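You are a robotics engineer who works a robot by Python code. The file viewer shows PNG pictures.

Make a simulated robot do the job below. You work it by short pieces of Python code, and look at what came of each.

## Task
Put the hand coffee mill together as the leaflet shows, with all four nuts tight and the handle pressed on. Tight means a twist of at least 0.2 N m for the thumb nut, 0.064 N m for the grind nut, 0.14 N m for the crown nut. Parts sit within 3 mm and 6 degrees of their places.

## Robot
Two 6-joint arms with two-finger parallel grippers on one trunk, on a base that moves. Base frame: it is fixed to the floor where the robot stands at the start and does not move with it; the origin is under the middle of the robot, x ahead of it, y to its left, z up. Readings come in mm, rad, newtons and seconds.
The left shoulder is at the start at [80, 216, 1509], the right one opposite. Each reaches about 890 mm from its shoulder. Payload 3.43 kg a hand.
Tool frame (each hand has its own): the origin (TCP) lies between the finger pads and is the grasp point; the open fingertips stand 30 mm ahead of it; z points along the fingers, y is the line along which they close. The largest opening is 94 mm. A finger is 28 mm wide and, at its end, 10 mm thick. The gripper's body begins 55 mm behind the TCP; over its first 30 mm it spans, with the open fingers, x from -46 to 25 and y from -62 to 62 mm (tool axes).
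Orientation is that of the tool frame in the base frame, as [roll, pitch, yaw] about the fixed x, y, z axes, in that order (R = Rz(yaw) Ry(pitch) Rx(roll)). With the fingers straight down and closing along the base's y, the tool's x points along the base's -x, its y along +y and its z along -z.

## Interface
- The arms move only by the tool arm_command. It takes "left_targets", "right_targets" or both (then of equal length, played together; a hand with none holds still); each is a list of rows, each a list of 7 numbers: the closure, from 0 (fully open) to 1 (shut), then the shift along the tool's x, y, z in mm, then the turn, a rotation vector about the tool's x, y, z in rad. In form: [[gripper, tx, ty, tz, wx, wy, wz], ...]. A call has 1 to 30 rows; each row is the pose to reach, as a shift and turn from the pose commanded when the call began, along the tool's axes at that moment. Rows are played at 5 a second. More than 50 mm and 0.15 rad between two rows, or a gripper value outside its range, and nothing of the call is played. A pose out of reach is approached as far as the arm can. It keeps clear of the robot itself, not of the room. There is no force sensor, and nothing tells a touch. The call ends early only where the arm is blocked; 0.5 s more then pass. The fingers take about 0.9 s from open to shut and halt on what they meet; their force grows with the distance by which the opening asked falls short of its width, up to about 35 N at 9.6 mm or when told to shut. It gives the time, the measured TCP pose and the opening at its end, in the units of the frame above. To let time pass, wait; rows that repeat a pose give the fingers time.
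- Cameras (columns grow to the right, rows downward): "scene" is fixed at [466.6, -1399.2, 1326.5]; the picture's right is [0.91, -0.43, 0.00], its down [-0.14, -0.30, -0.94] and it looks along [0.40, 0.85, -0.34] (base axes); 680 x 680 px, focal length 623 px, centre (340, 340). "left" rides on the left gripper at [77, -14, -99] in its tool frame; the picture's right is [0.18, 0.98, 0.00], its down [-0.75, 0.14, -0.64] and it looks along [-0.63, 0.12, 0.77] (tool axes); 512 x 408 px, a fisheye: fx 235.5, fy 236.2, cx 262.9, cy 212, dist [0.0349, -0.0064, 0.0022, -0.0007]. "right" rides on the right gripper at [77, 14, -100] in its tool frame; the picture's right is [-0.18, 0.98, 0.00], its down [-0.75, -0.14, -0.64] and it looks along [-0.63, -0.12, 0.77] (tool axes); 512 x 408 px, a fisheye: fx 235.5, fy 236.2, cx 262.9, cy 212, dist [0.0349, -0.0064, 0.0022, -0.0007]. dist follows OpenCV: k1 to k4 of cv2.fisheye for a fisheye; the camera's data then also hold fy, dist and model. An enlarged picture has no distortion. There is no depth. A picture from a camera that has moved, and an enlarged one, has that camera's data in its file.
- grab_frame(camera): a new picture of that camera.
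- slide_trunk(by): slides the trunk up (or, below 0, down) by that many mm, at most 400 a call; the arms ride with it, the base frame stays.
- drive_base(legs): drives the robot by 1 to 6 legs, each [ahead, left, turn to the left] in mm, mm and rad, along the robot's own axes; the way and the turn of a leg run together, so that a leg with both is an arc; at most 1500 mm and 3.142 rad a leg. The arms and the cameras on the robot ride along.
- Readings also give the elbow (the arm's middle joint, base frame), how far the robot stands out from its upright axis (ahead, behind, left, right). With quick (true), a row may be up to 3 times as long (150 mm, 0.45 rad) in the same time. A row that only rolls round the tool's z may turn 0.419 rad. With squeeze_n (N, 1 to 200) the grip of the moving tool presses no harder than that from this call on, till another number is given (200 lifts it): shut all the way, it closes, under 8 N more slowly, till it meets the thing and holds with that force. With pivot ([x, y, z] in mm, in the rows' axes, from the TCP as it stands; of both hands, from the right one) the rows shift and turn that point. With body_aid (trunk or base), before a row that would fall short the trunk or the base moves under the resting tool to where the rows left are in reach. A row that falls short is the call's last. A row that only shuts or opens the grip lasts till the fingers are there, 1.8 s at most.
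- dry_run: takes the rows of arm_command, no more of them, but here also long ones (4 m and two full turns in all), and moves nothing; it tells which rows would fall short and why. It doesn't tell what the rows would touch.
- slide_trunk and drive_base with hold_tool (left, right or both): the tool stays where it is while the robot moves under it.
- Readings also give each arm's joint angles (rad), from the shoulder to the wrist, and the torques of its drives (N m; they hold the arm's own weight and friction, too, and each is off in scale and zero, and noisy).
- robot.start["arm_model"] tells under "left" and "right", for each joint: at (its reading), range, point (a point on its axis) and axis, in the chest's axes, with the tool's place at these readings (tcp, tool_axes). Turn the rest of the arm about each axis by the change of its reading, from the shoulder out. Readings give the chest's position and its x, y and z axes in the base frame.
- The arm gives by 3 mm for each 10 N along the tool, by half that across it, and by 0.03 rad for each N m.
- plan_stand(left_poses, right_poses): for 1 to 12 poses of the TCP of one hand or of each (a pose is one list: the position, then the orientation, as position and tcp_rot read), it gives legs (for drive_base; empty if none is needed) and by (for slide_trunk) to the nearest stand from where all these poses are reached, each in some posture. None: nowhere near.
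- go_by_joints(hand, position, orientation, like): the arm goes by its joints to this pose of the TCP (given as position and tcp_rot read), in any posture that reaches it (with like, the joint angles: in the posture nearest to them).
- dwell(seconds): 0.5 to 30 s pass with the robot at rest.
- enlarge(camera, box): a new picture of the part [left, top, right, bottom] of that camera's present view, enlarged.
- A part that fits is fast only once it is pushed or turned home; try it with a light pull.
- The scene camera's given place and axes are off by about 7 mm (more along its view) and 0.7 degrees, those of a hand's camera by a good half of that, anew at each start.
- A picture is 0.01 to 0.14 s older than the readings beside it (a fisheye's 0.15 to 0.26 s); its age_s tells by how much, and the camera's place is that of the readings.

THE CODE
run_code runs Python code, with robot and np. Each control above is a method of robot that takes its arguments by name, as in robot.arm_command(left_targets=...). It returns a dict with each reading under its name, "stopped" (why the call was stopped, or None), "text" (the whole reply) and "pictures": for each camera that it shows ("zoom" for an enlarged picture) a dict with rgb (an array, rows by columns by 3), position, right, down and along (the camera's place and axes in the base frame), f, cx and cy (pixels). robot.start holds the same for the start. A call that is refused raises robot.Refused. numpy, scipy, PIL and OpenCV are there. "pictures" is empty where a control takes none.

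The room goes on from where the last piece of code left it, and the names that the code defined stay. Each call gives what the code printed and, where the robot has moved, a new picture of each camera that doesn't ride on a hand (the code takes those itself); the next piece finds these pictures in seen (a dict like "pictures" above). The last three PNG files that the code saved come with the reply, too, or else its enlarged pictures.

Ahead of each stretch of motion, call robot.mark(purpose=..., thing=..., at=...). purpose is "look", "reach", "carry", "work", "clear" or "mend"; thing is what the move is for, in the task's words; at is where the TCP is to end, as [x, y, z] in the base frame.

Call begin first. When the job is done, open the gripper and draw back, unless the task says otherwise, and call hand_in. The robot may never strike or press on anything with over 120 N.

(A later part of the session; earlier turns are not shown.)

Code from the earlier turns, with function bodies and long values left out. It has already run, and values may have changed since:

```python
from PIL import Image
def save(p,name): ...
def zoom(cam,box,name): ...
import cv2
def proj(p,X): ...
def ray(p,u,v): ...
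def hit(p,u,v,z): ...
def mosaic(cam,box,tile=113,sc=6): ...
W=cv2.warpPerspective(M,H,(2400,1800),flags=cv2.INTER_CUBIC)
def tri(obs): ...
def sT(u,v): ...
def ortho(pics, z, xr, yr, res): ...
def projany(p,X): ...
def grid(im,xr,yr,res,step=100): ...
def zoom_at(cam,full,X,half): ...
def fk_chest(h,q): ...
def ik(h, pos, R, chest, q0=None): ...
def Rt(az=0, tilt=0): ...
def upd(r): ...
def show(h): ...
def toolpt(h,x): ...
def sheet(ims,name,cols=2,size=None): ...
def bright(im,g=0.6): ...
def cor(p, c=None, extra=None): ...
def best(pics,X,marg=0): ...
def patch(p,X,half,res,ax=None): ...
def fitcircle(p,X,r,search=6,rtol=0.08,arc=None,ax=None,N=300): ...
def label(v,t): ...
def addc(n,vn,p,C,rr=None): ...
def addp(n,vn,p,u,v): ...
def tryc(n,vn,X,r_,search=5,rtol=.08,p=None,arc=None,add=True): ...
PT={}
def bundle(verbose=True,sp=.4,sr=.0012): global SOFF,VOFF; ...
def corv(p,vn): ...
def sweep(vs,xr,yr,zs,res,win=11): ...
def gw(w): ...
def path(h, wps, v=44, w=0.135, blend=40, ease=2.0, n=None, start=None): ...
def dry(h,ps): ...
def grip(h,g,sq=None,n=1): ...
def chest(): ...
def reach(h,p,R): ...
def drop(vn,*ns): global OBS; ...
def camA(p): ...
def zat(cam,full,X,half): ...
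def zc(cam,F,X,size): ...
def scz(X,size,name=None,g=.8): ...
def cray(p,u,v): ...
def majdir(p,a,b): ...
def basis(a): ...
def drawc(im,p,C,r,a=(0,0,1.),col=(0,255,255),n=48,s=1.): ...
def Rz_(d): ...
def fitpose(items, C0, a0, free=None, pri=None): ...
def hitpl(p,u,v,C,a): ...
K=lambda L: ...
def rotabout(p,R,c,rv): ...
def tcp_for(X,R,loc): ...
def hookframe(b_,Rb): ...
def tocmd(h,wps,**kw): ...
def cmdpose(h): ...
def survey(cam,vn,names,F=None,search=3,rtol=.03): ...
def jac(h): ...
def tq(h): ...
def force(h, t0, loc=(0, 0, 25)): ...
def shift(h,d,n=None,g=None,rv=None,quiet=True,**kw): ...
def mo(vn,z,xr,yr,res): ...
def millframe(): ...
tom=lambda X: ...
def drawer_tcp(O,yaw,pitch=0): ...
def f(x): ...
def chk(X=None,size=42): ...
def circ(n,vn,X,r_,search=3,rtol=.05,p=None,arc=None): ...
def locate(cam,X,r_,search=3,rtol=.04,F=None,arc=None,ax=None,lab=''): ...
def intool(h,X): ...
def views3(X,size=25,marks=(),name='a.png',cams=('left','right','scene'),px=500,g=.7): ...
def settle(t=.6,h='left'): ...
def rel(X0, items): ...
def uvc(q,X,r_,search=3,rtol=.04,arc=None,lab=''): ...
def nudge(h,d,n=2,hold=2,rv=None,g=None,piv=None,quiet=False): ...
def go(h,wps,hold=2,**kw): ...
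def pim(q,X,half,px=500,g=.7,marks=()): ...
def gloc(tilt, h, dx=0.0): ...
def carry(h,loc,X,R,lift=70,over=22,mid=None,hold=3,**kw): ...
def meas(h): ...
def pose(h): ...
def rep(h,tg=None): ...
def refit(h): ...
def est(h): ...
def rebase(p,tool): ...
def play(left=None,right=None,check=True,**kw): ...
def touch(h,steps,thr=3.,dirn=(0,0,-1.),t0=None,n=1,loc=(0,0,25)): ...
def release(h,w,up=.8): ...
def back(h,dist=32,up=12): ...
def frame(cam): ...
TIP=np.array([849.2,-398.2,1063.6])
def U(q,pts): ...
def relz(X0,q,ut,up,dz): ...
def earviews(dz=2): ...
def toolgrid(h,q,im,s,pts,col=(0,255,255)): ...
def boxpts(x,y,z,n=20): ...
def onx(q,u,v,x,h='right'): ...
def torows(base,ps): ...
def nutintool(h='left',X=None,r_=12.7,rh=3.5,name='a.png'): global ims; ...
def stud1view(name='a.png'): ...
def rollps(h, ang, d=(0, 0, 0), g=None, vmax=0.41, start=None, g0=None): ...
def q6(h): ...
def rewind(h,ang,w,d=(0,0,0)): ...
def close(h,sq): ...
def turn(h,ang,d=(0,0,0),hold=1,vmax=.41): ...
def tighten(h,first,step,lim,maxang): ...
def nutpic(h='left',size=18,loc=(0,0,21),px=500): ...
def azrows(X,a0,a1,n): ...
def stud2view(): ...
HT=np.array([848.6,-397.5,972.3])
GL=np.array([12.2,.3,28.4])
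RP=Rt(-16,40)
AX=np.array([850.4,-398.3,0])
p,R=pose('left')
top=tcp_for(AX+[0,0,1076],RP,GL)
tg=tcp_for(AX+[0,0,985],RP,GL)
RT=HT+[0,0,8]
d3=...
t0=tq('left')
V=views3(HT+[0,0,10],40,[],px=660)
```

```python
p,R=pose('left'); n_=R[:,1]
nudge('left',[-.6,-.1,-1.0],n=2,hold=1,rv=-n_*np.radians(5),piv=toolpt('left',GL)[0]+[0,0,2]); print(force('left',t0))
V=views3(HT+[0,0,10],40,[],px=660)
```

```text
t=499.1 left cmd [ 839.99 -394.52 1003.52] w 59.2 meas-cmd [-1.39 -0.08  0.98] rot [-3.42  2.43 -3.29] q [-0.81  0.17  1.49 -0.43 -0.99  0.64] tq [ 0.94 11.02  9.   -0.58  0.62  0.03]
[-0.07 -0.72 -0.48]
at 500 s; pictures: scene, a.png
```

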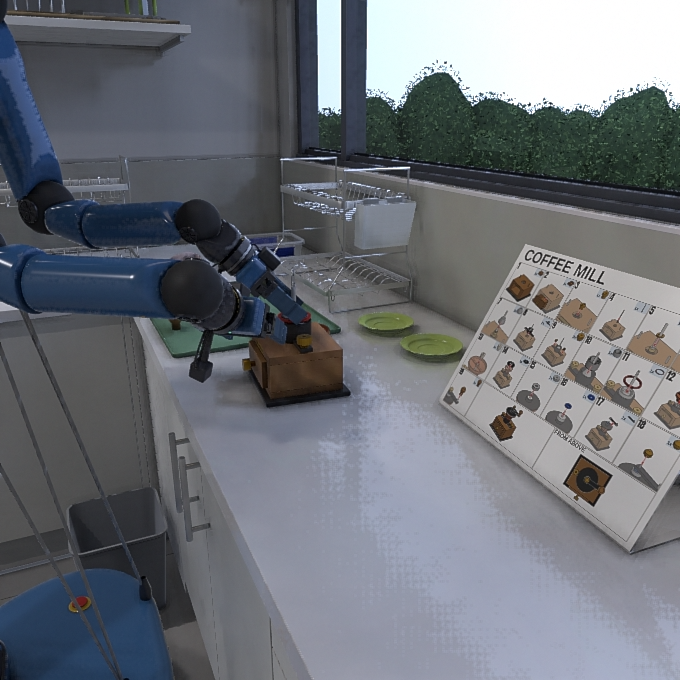

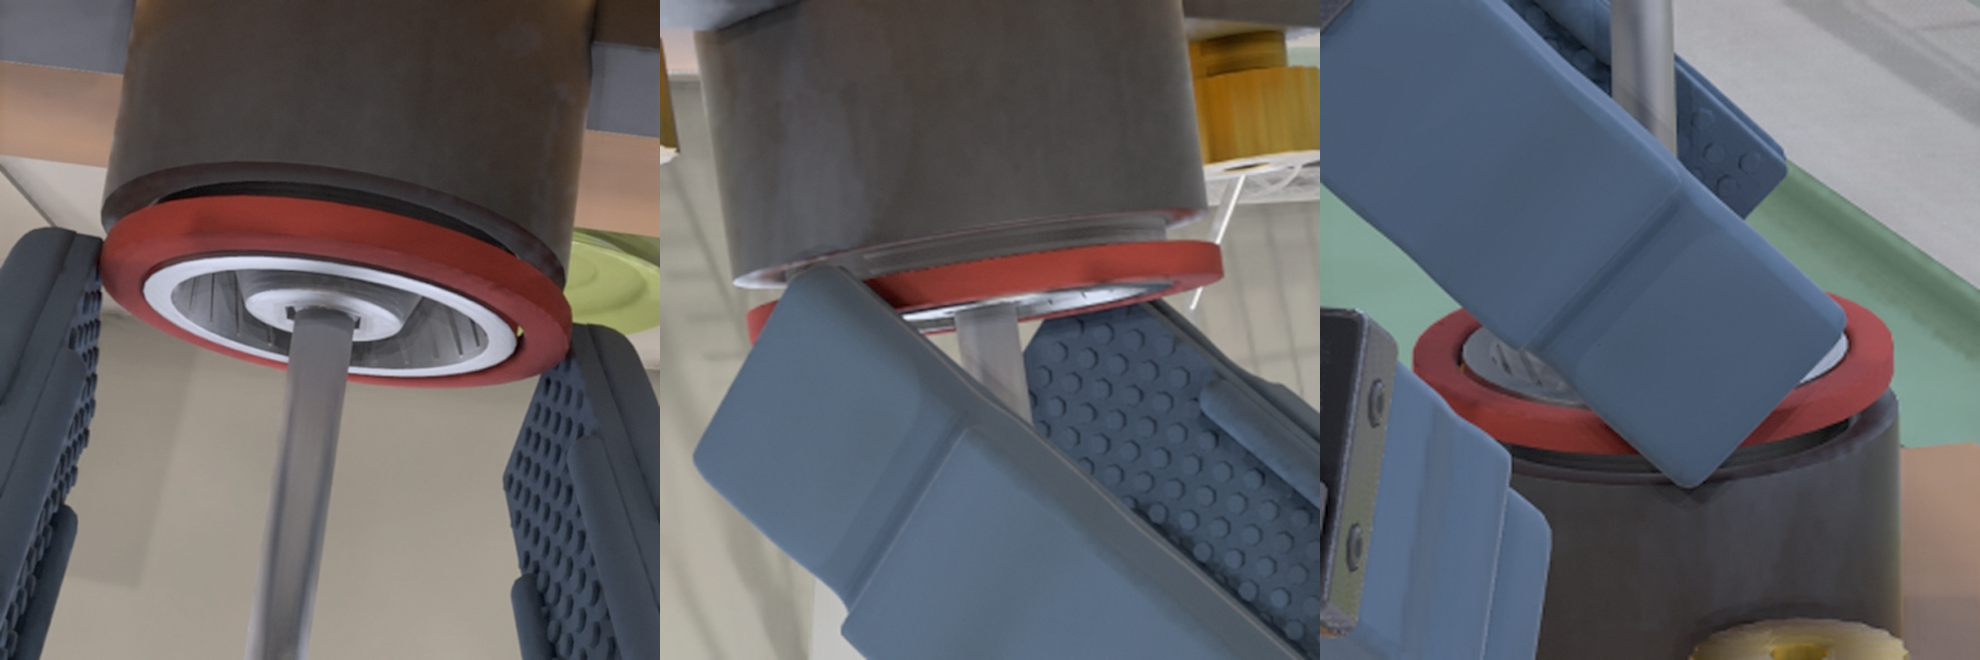

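```python
touch('left',[2.2],thr=3,t0=t0)
robot.mark(purpose='clear',thing='red gasket',at=back('left').round().tolist())
release('left',70,up=.3)
RG=Rt(-33,42); HP=np.array([927.7,-248.,894.2])
HL=gloc(42,6); tg=tcp_for(HP-[0,0,9],RG,HL); hov=tg+[-6,4,42]
b=back('left',34,22); p,R=pose('left')
for az,tl in[(-96.7,42),(-96.7,50)]:
    for z in(1112,1016): print(az,tl,ik('left',tcp_for([850,-398,z],Rt(az,tl),HL),Rt(az,tl),chest(),[-.5,.2,0,1.6,.6,-1.4,-1.]))
robot.mark(purpose='reach',thing='hopper',at=hov.round().tolist())
go('left',[(b,R,gw(70)),(b+[8,75,10],Rt(-22,44),gw(55)),(hov+[-25,-5,35],Rt(-31,42),gw(38)),(hov,RG,gw(36))],hold=3,blend=25)
F=frame('left'); ims=[]
C1=locate('left',HP,51,F=F,rtol=.03,search=5)
p=zc('left',F,HP-[0,0,8],62); HOP0=cor(p)
p2=zc('left',F,HP-[0,0,8],22); HOP1=cor(p2)
sheet([cv2.resize(bright(p['rgb'],.7),(800,800),interpolation=cv2.INTER_CUBIC),cv2.resize(bright(p2['rgb'],.7),(800,800),interpolation=cv2.INTER_CUBIC),ims[0]],'a.png',2)
V=views3(HT,42,[],cams=('right','scene'),name='b.png',px=700)
```

```text
step 2.2 cmd [ 839.99 -394.52 1001.32] dev [-0.19 -0.18  0.68] F [-1.13  0.54  3.19]
-96.7 42 (array([-0.41,  0.44,  0.  ,  1.54,  0.7 , -1.69, -1.08]), 5.648959029017553e-12)
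-96.7 42 (array([-0.41,  0.4 ,  0.  ,  1.3 ,  0.7 , -1.48, -1.26]), 6.560633743596269e-12)
-96.7 50 (array([-0.36,  0.41,  0.  ,  1.52,  0.84, -1.62, -1.14]), 2.9732411363179967e-12)
-96.7 50 (array([-0.36,  0.38,  0.  ,  1.26,  0.85, -1.43, -1.35]), 3.3643338847765024e-13)
t=504.2 left cmd [ 913.37 -238.59  953.2 ] w 37.2 meas-cmd [-0.17 -2.31  0.5 ] rot [-1.6   1.08  0.63] q [-0.28  0.14  1.4   0.26 -0.84 -0.39] tq [0.58 9.99 8.83 0.08 0.62 0.03]
at 508 s; pictures: scene, a.png, b.png
```

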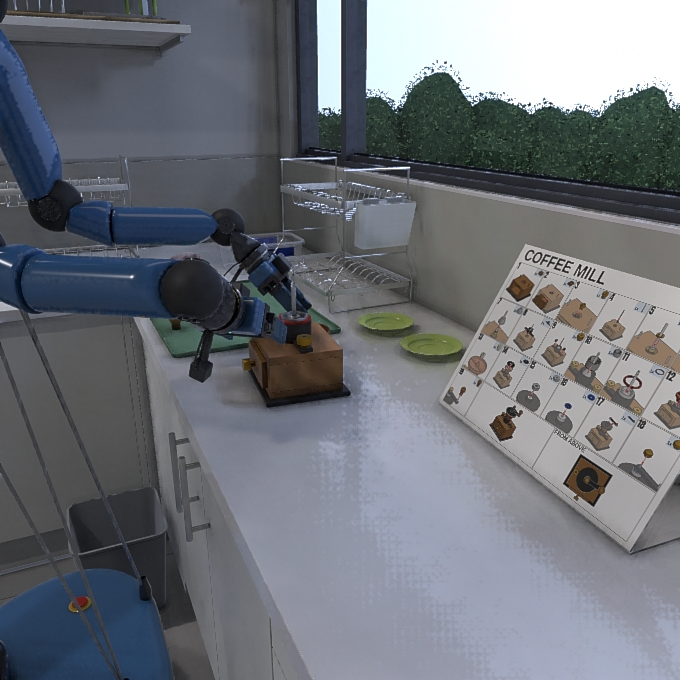

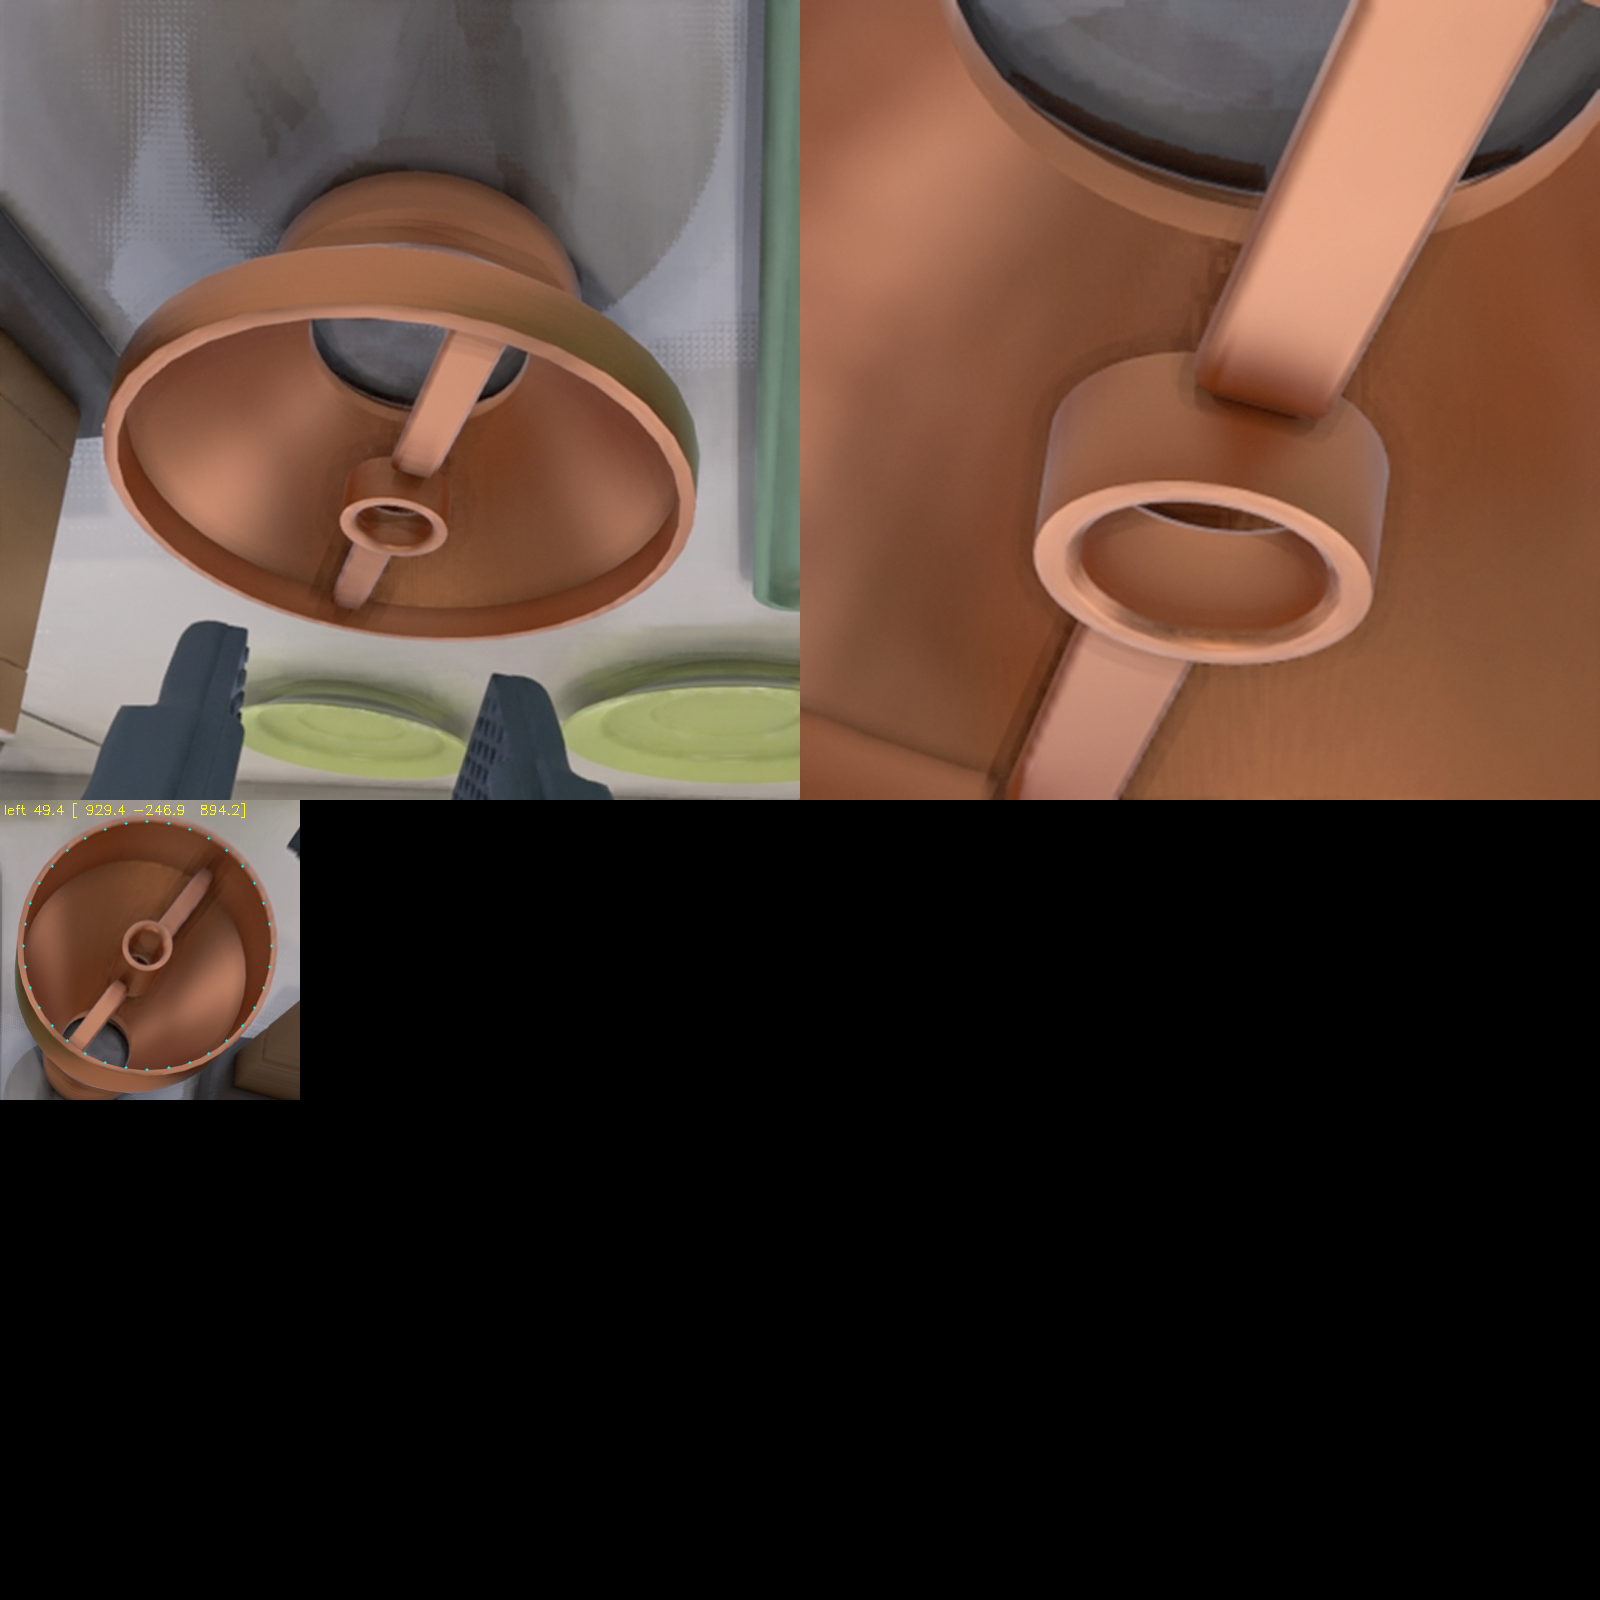

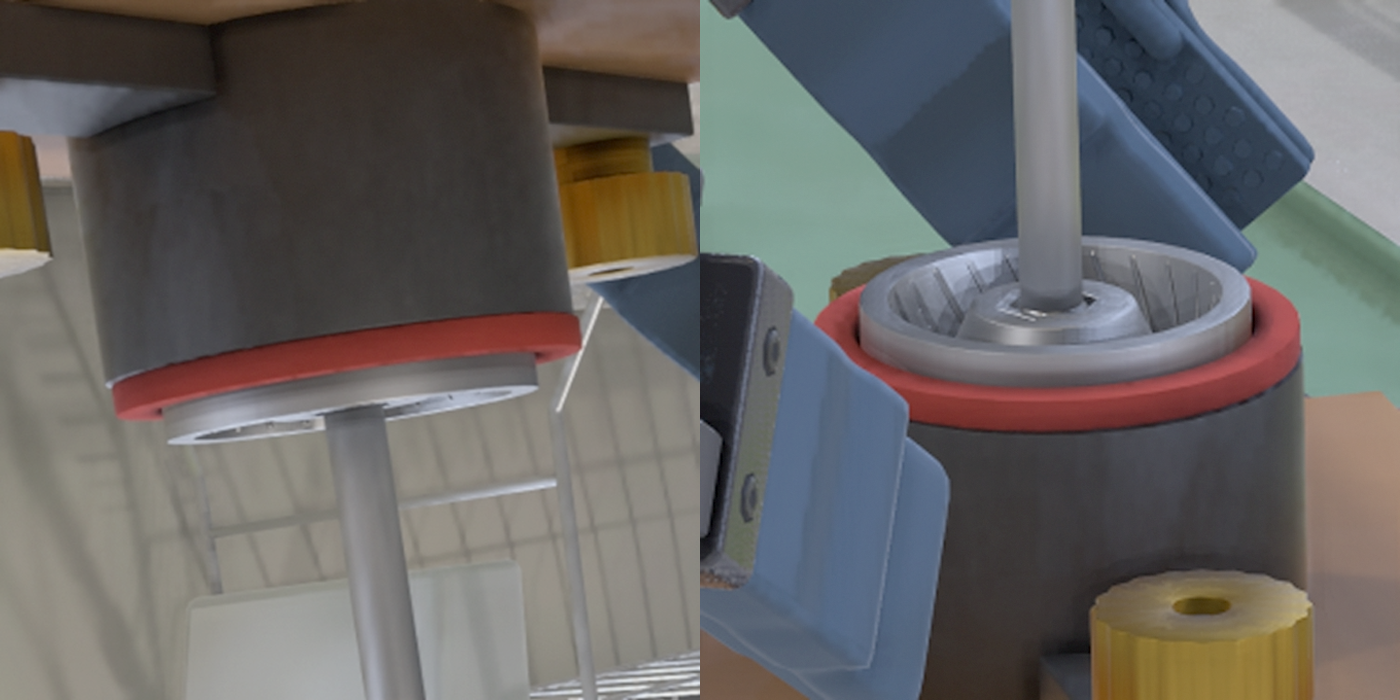

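```python
s=800/HOP0['rgb'].shape[0]; s1=800/HOP1['rgb'].shape[0]
ims=[]
Ch,rr,v=fitcircle(HOP1,[929.4,-246.9,894.2],10,3,.08); print(Ch,rr)
a_=hit(HOP0,478/s,345/s,886); b_=hit(HOP0,350/s,598/s,886); print(a_,b_,np.degrees(np.arctan2(*(b_-a_)[1::-1])))
HOP0['s']=s; HOP1['s']=s1
C,a,fr=fitpose([(HOP0,0,'R',U(HOP0,[(104,440),(697,500),(400,307),(430,641),(200,330),(600,372),(220,583),(610,607)])),(HOP1,'h','r',U(HOP1,[(234,550),(573,595),(400,482),(420,664),(280,497),(520,520),(300,630),(520,650)])),(HOP1,'h2','r',U(HOP1,[(390,351),(300,372),(260,405),(560,415),(587,465)])),(HOP0,'hf','rf',U(HOP0,[(420,171),(330,193),(510,195),(560,240),(295,225)]))],[929.4,-246.9,894.2],[0,0,1.],free=dict(R=51,h=0,r=10,h2=-12,hf=-44.5,rf=30),pri=lambda C,a,fr:[(C[2]-894.2)*3,a[0]*100,a[1]*100])
```

```text
[ 930.22 -247.49  894.2 ] 9.995796806640563
[ 899.97 -222.67  886.  ] [ 971.3  -277.81  886.  ] -37.7066443251422
C [ 929.75 -247.08  894.2 ] axis [0.001, -0.002, 1.0] az -63.2 el 89.9 {'R': 51.8, 'h': 0.3, 'r': 9.9, 'h2': -7.4, 'hf': -45.0, 'rf': 28.9} rms 0.19
at 508 s; pictures: none, as the robot has not moved
```

```python
RG=Rt(-37.7,42); HL=gloc(42,7); Xh=np.array([929.4,-247.6,889.3]); tg=tcp_for(Xh,RG,HL)
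robot.mark(purpose='reach',thing='hopper',at=tg.round().tolist())
go('left',[(tg+[-2,1.5,18],RG,gw(34)),(tg,RG,gw(32))],v=22,hold=1)
close('left',30); settle(.7)
F=frame('left'); ims=[]
p=zc('left',F,Xh,66); HOP0=cor(p); im=cv2.resize(bright(p['rgb'],.7),(900,900),interpolation=cv2.INTER_CUBIC); s=900/p['rgb'].shape[0]; HOP0['s']=s
for z,r_ in[(894.2,51.8),(894.4,10),(849.5,29)]: drawc(im,HOP0,[929.7,-247.2,z],r_,s=s,n=60)
sheet([im],'a.png',1); print(intool('left',[929.7,-247.2,849.5]))
```

```text
t=509.8 left cmd [ 921.46 -241.46  914.3 ] w 31.8 meas-cmd [ 0.74 -1.04 -2.4 ] rot [0.32 3.58 2.66] q [-0.26  0.21  1.18  0.4  -0.73 -0.6 ] tq [ 0.55 11.89  7.9   0.37  0.73 -0.05]
t=511.8 left cmd [ 921.46 -241.46  914.3 ] w 19.3 meas-cmd [ 0.54 -0.94 -2.1 ] rot [-4.51 -0.27  2.32] q [-0.26  0.2   1.18  0.41 -0.73 -0.61] tq [ 0.43 10.1   7.73  0.16  0.37 -0.04]
[35.91  0.5  54.86]
at 512 s; pictures: scene, a.png
```

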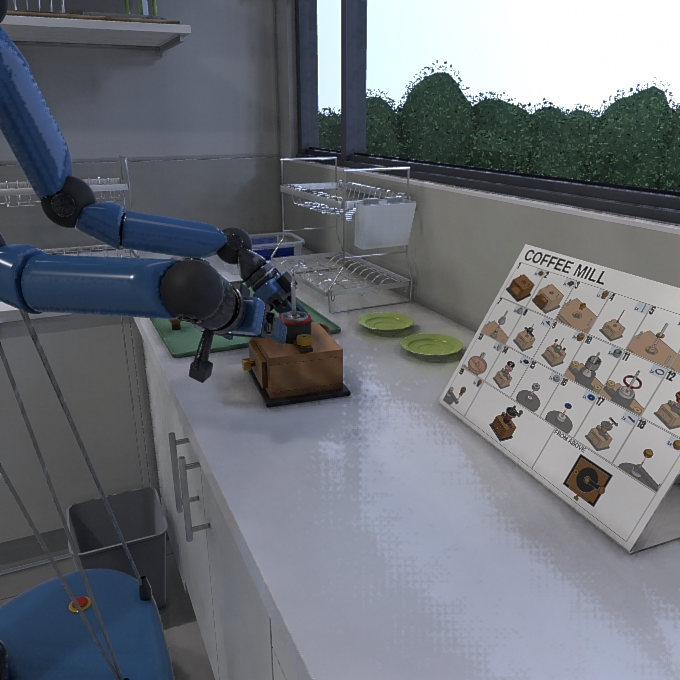

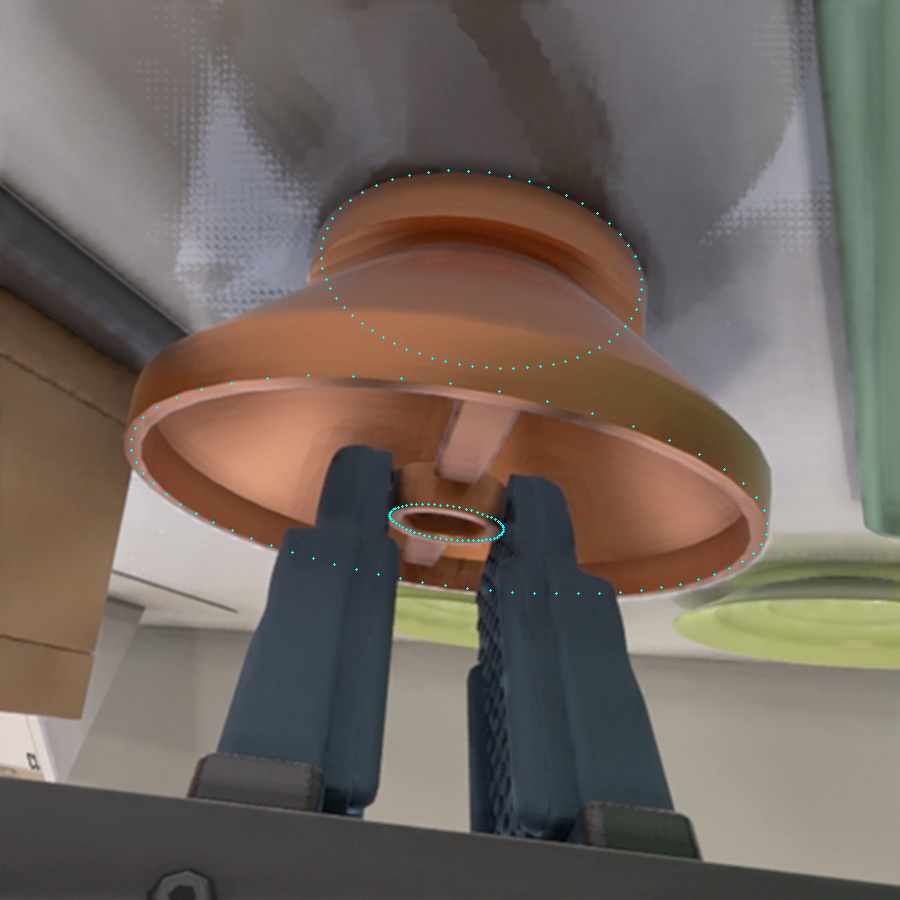

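```python
HL=np.array([35.3,.3,54.2]); RP=Rt(-96.7,42); AX=np.array([850.0,-398.0,0])
p,R=pose('left')
top=tcp_for(AX+[0,0,1076],RP,HL); tg=tcp_for(AX+[0,0,1036],RP,HL); print(top,tg)
robot.mark(purpose='carry',thing='hopper',at=tg.round().tolist())
go('left',[(p+[0,0,70],Rt(-42,42)),(tcp_for([905,-275,1040],Rt(-70,42),HL),Rt(-70,42)),(top+[14,40,6],Rt(-92,42)),(top,RP),(tg,RP)],blend=18,hold=4,v=36,w=.11)
V=views3(TIP+[0,0,-5],62,[(toolpt('left',HL)[0],29,(0,0,1.),(255,255,0)),(TIP,2.5)],px=660)
```

```text
[ 850.87 -388.   1139.9 ] [ 850.87 -388.   1099.9 ]
t=515.7 left cmd [ 850.87 -388.   1099.9 ] w 19.3 meas-cmd [0.33 0.3  1.4 ] rot [3.15 0.83 3.08] q [-0.41  0.43  1.45  0.69 -1.61 -1.15] tq [ 0.47 15.42  8.59  0.87  0.37 -0.02]
at 516 s; pictures: scene, a.png
```

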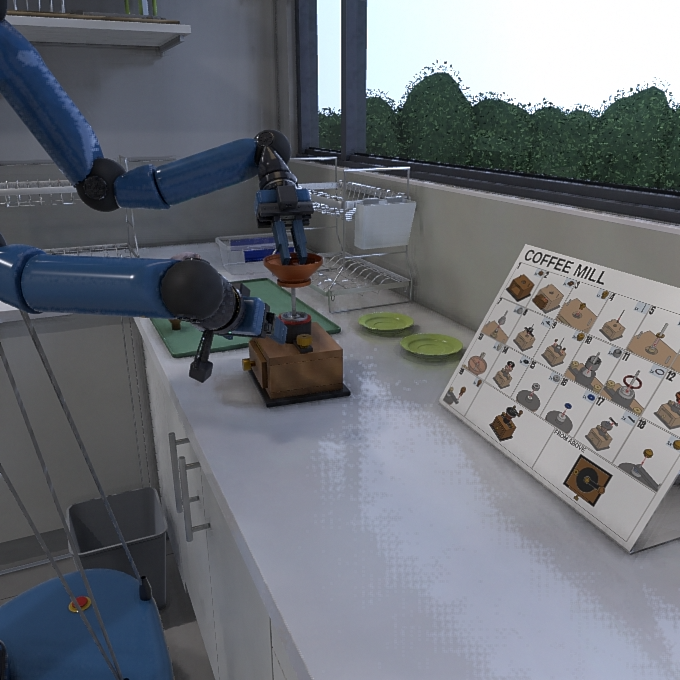

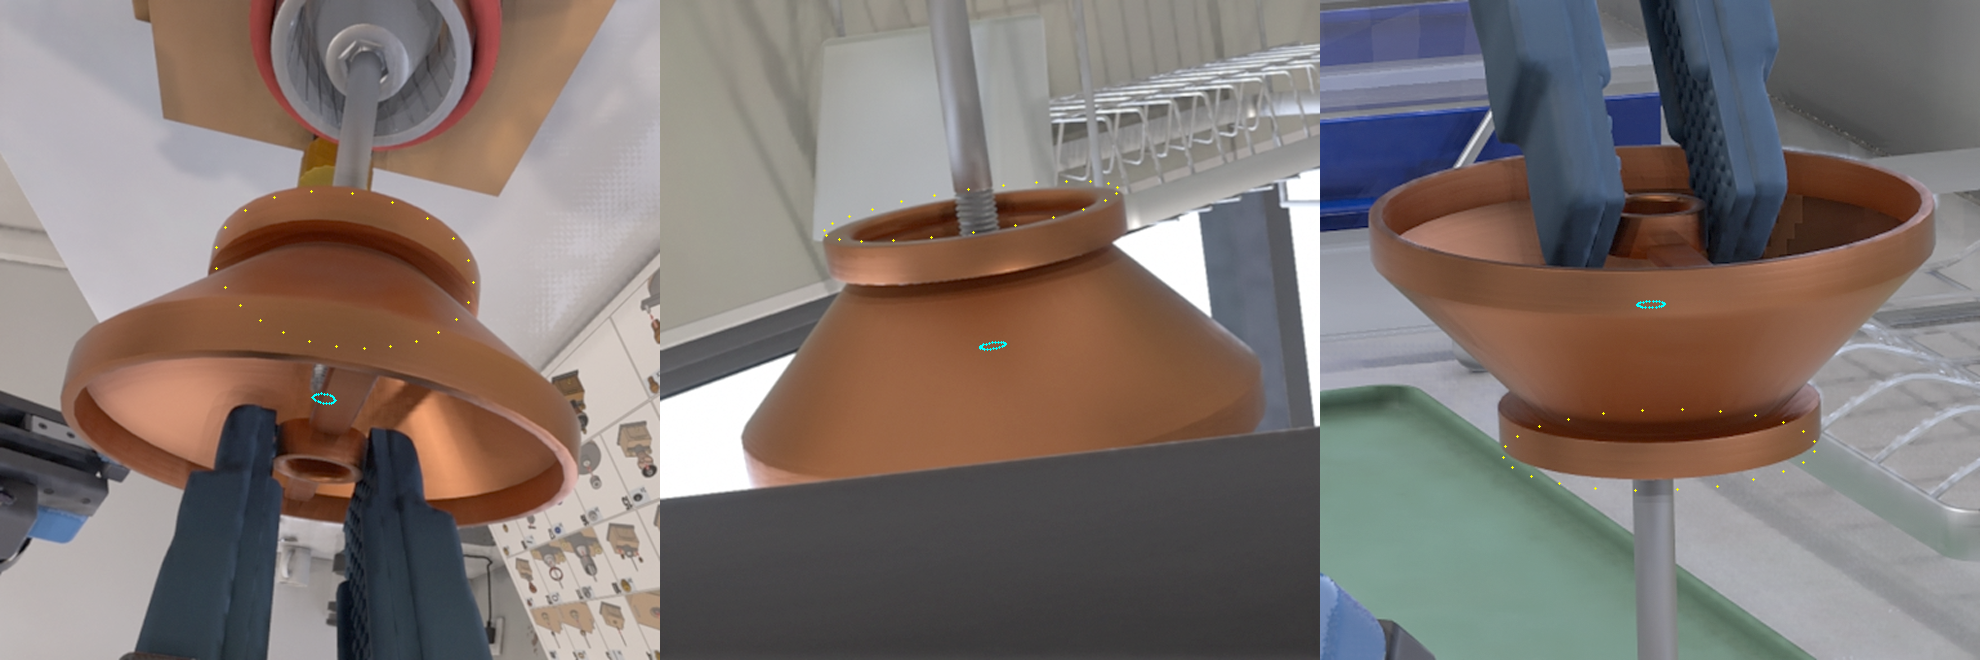

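```python
t0=tq('left'); p,R=pose('left')
go('left',[(p+[-.9,-.2,-8],R),(p+[-.7,-.2,-52],R)],v=16,blend=4,hold=3); print(force('left',t0))
V=views3(HT+[0,0,14],42,[],px=660)
```

```text
t=517.6 left cmd [ 850.17 -388.2  1047.9 ] w 19.3 meas-cmd [ 1.53 -1.1  -0.6 ] rot [5.14 0.6  3.08] q [-0.41  0.41  1.31  0.69 -1.49 -1.25] tq [ 0.41 15.13  8.52  0.92  0.25  0.01]
[ 0.55 -0.2  -0.13]
at 518 s; pictures: scene, a.png
```

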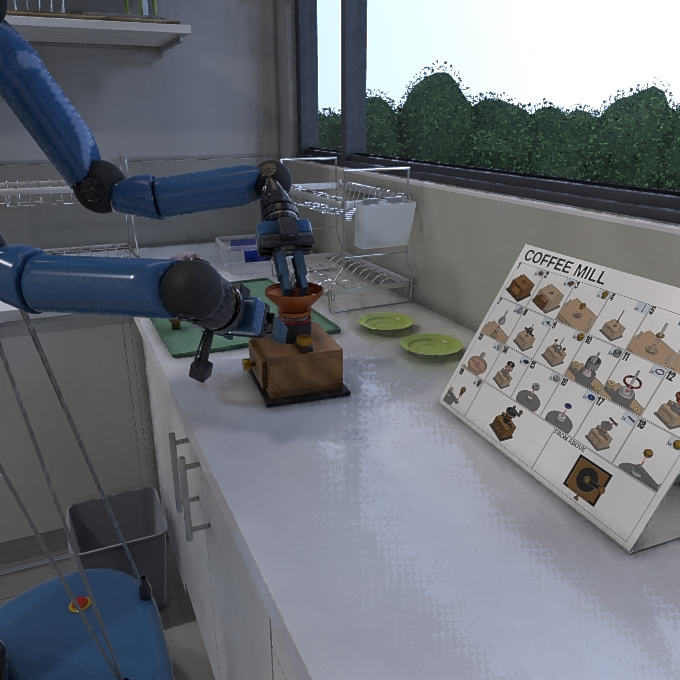

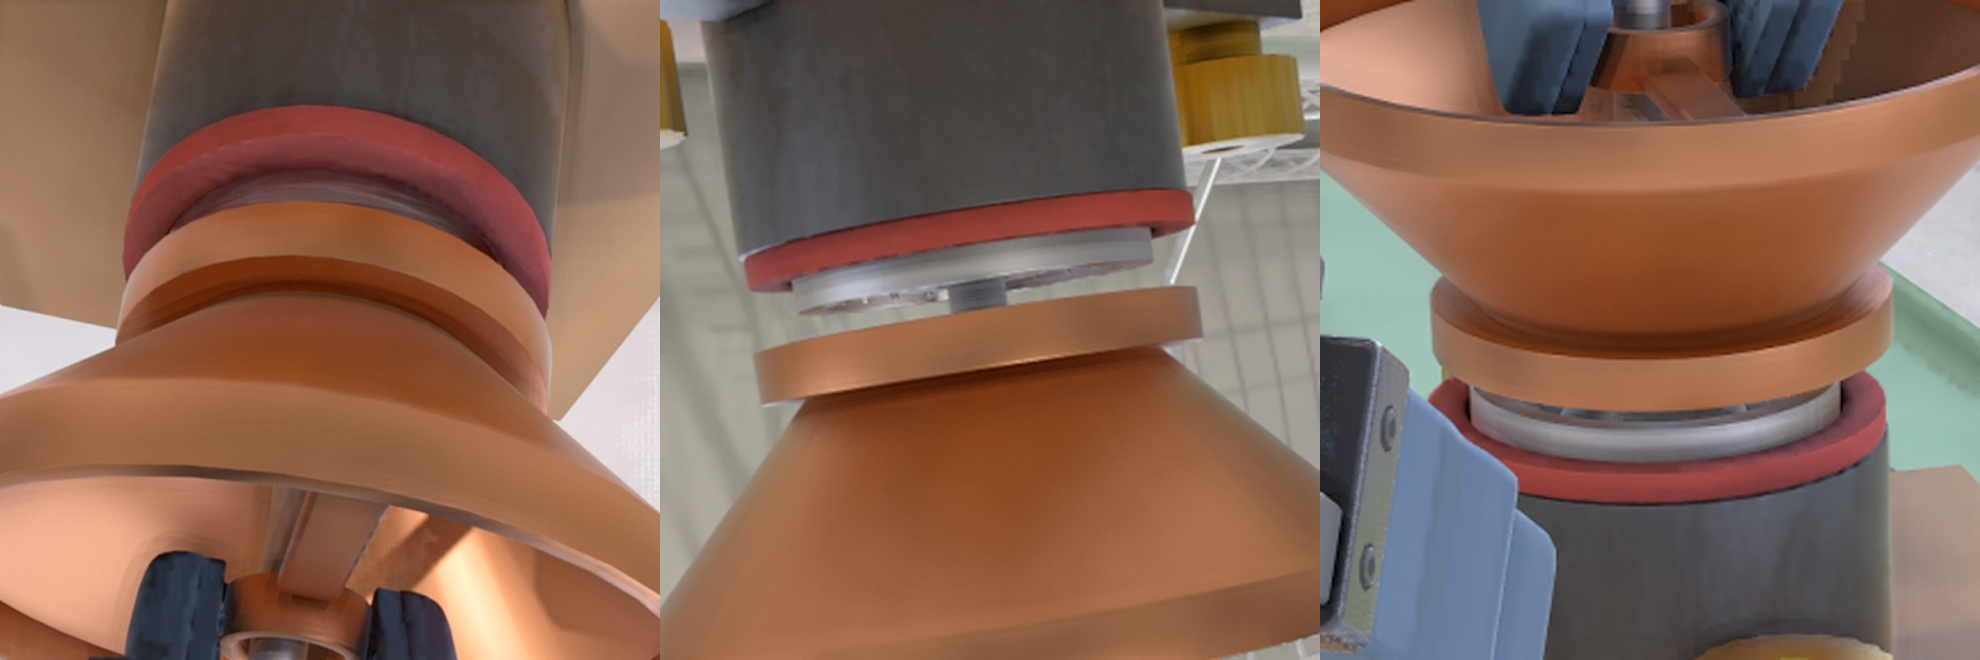

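```python
shift('left',[-.7,0,-3.8],n=2)
hitq=touch('left',[2.5,2.2],thr=3,t0=t0)
V=views3(HT+[0,0,14],42,[],px=660)
```

```text
step 2.5 cmd [ 849.47 -388.2  1041.6 ] dev [ 1.43 -0.   -1.2 ] F [ 0.14 -0.04 -0.06]
  step 2.2 cmd [ 849.47 -388.2  1039.4 ] dev [ 0.23 -1.5  -0.8 ] F [-1.45 -3.9   1.63]
at 521 s; pictures: scene, a.png
```

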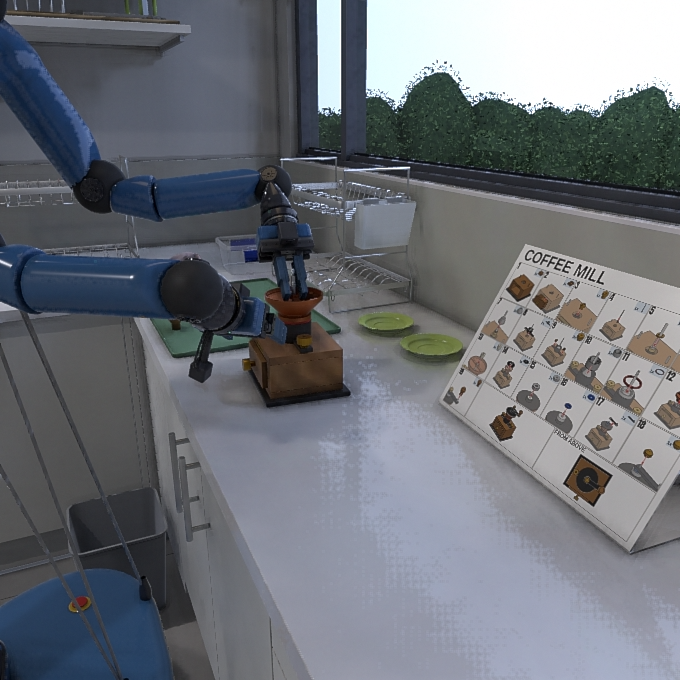

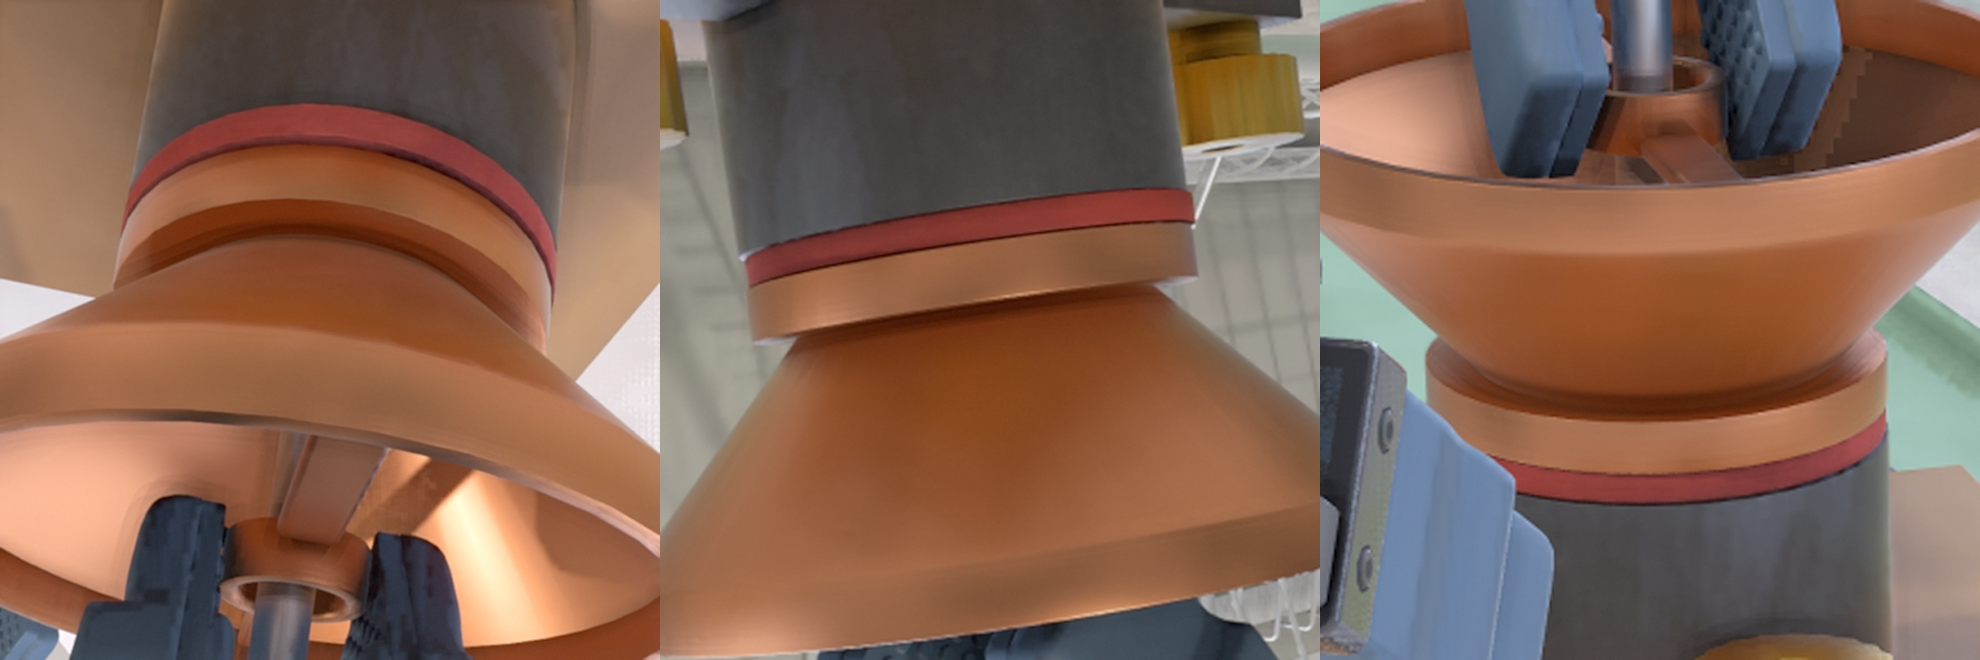

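```python
p,R=pose('left'); b=p-R[:,2]*42+[0,0,14]
robot.mark(purpose='clear',thing='hopper',at=b.round().tolist())
release('left',30,up=.3)
RG=Rt(45,40); WL=gloc(40,5); Xw=np.array([761.8,-.3,870.5])
tg=tcp_for(Xw,RG,WL); hov=tg+[-4,-4,38]
robot.mark(purpose='reach',thing='white bushing',at=hov.round().tolist())
go('left',[(b,R,gw(30)),(b+[-5,70,5],Rt(-75,40),gw(32)),([800,-120,1030],Rt(-5,36),gw(36)),(hov+[5,-30,35],Rt(38,40),gw(36)),(hov,RG,gw(36))],hold=3,w=.14,blend=30)
F=frame('left'); ims=[]
C1=locate('left',PT['white'],10,F=F,rtol=.05)
p=zc('left',F,PT['white']-[0,0,9],22); WH0=cor(p)
sheet([cv2.resize(bright(p['rgb'],.8),(700,700),interpolation=cv2.INTER_CUBIC),ims[0],bright(F['rgb'],.7)],'a.png',2)
V=views3(HT+[0,0,45],62,[],cams=('right','scene'),name='b.png',px=800)
Image.fromarray(W[800:1200,0:1990]).save('c.png')
```

```text
t=527.3 left cmd [751.4 -10.7 935.8] w 36.0 meas-cmd [-0.3 -0.2 -0.5] rot [-1.83  1.18  1.81] q [-0.2  -0.28  1.78 -0.63 -1.16  1.15] tq [ 0.15  3.28  8.32 -0.72  0.26 -0.05]
at 528 s; pictures: scene, a.png, b.png, c.png
```

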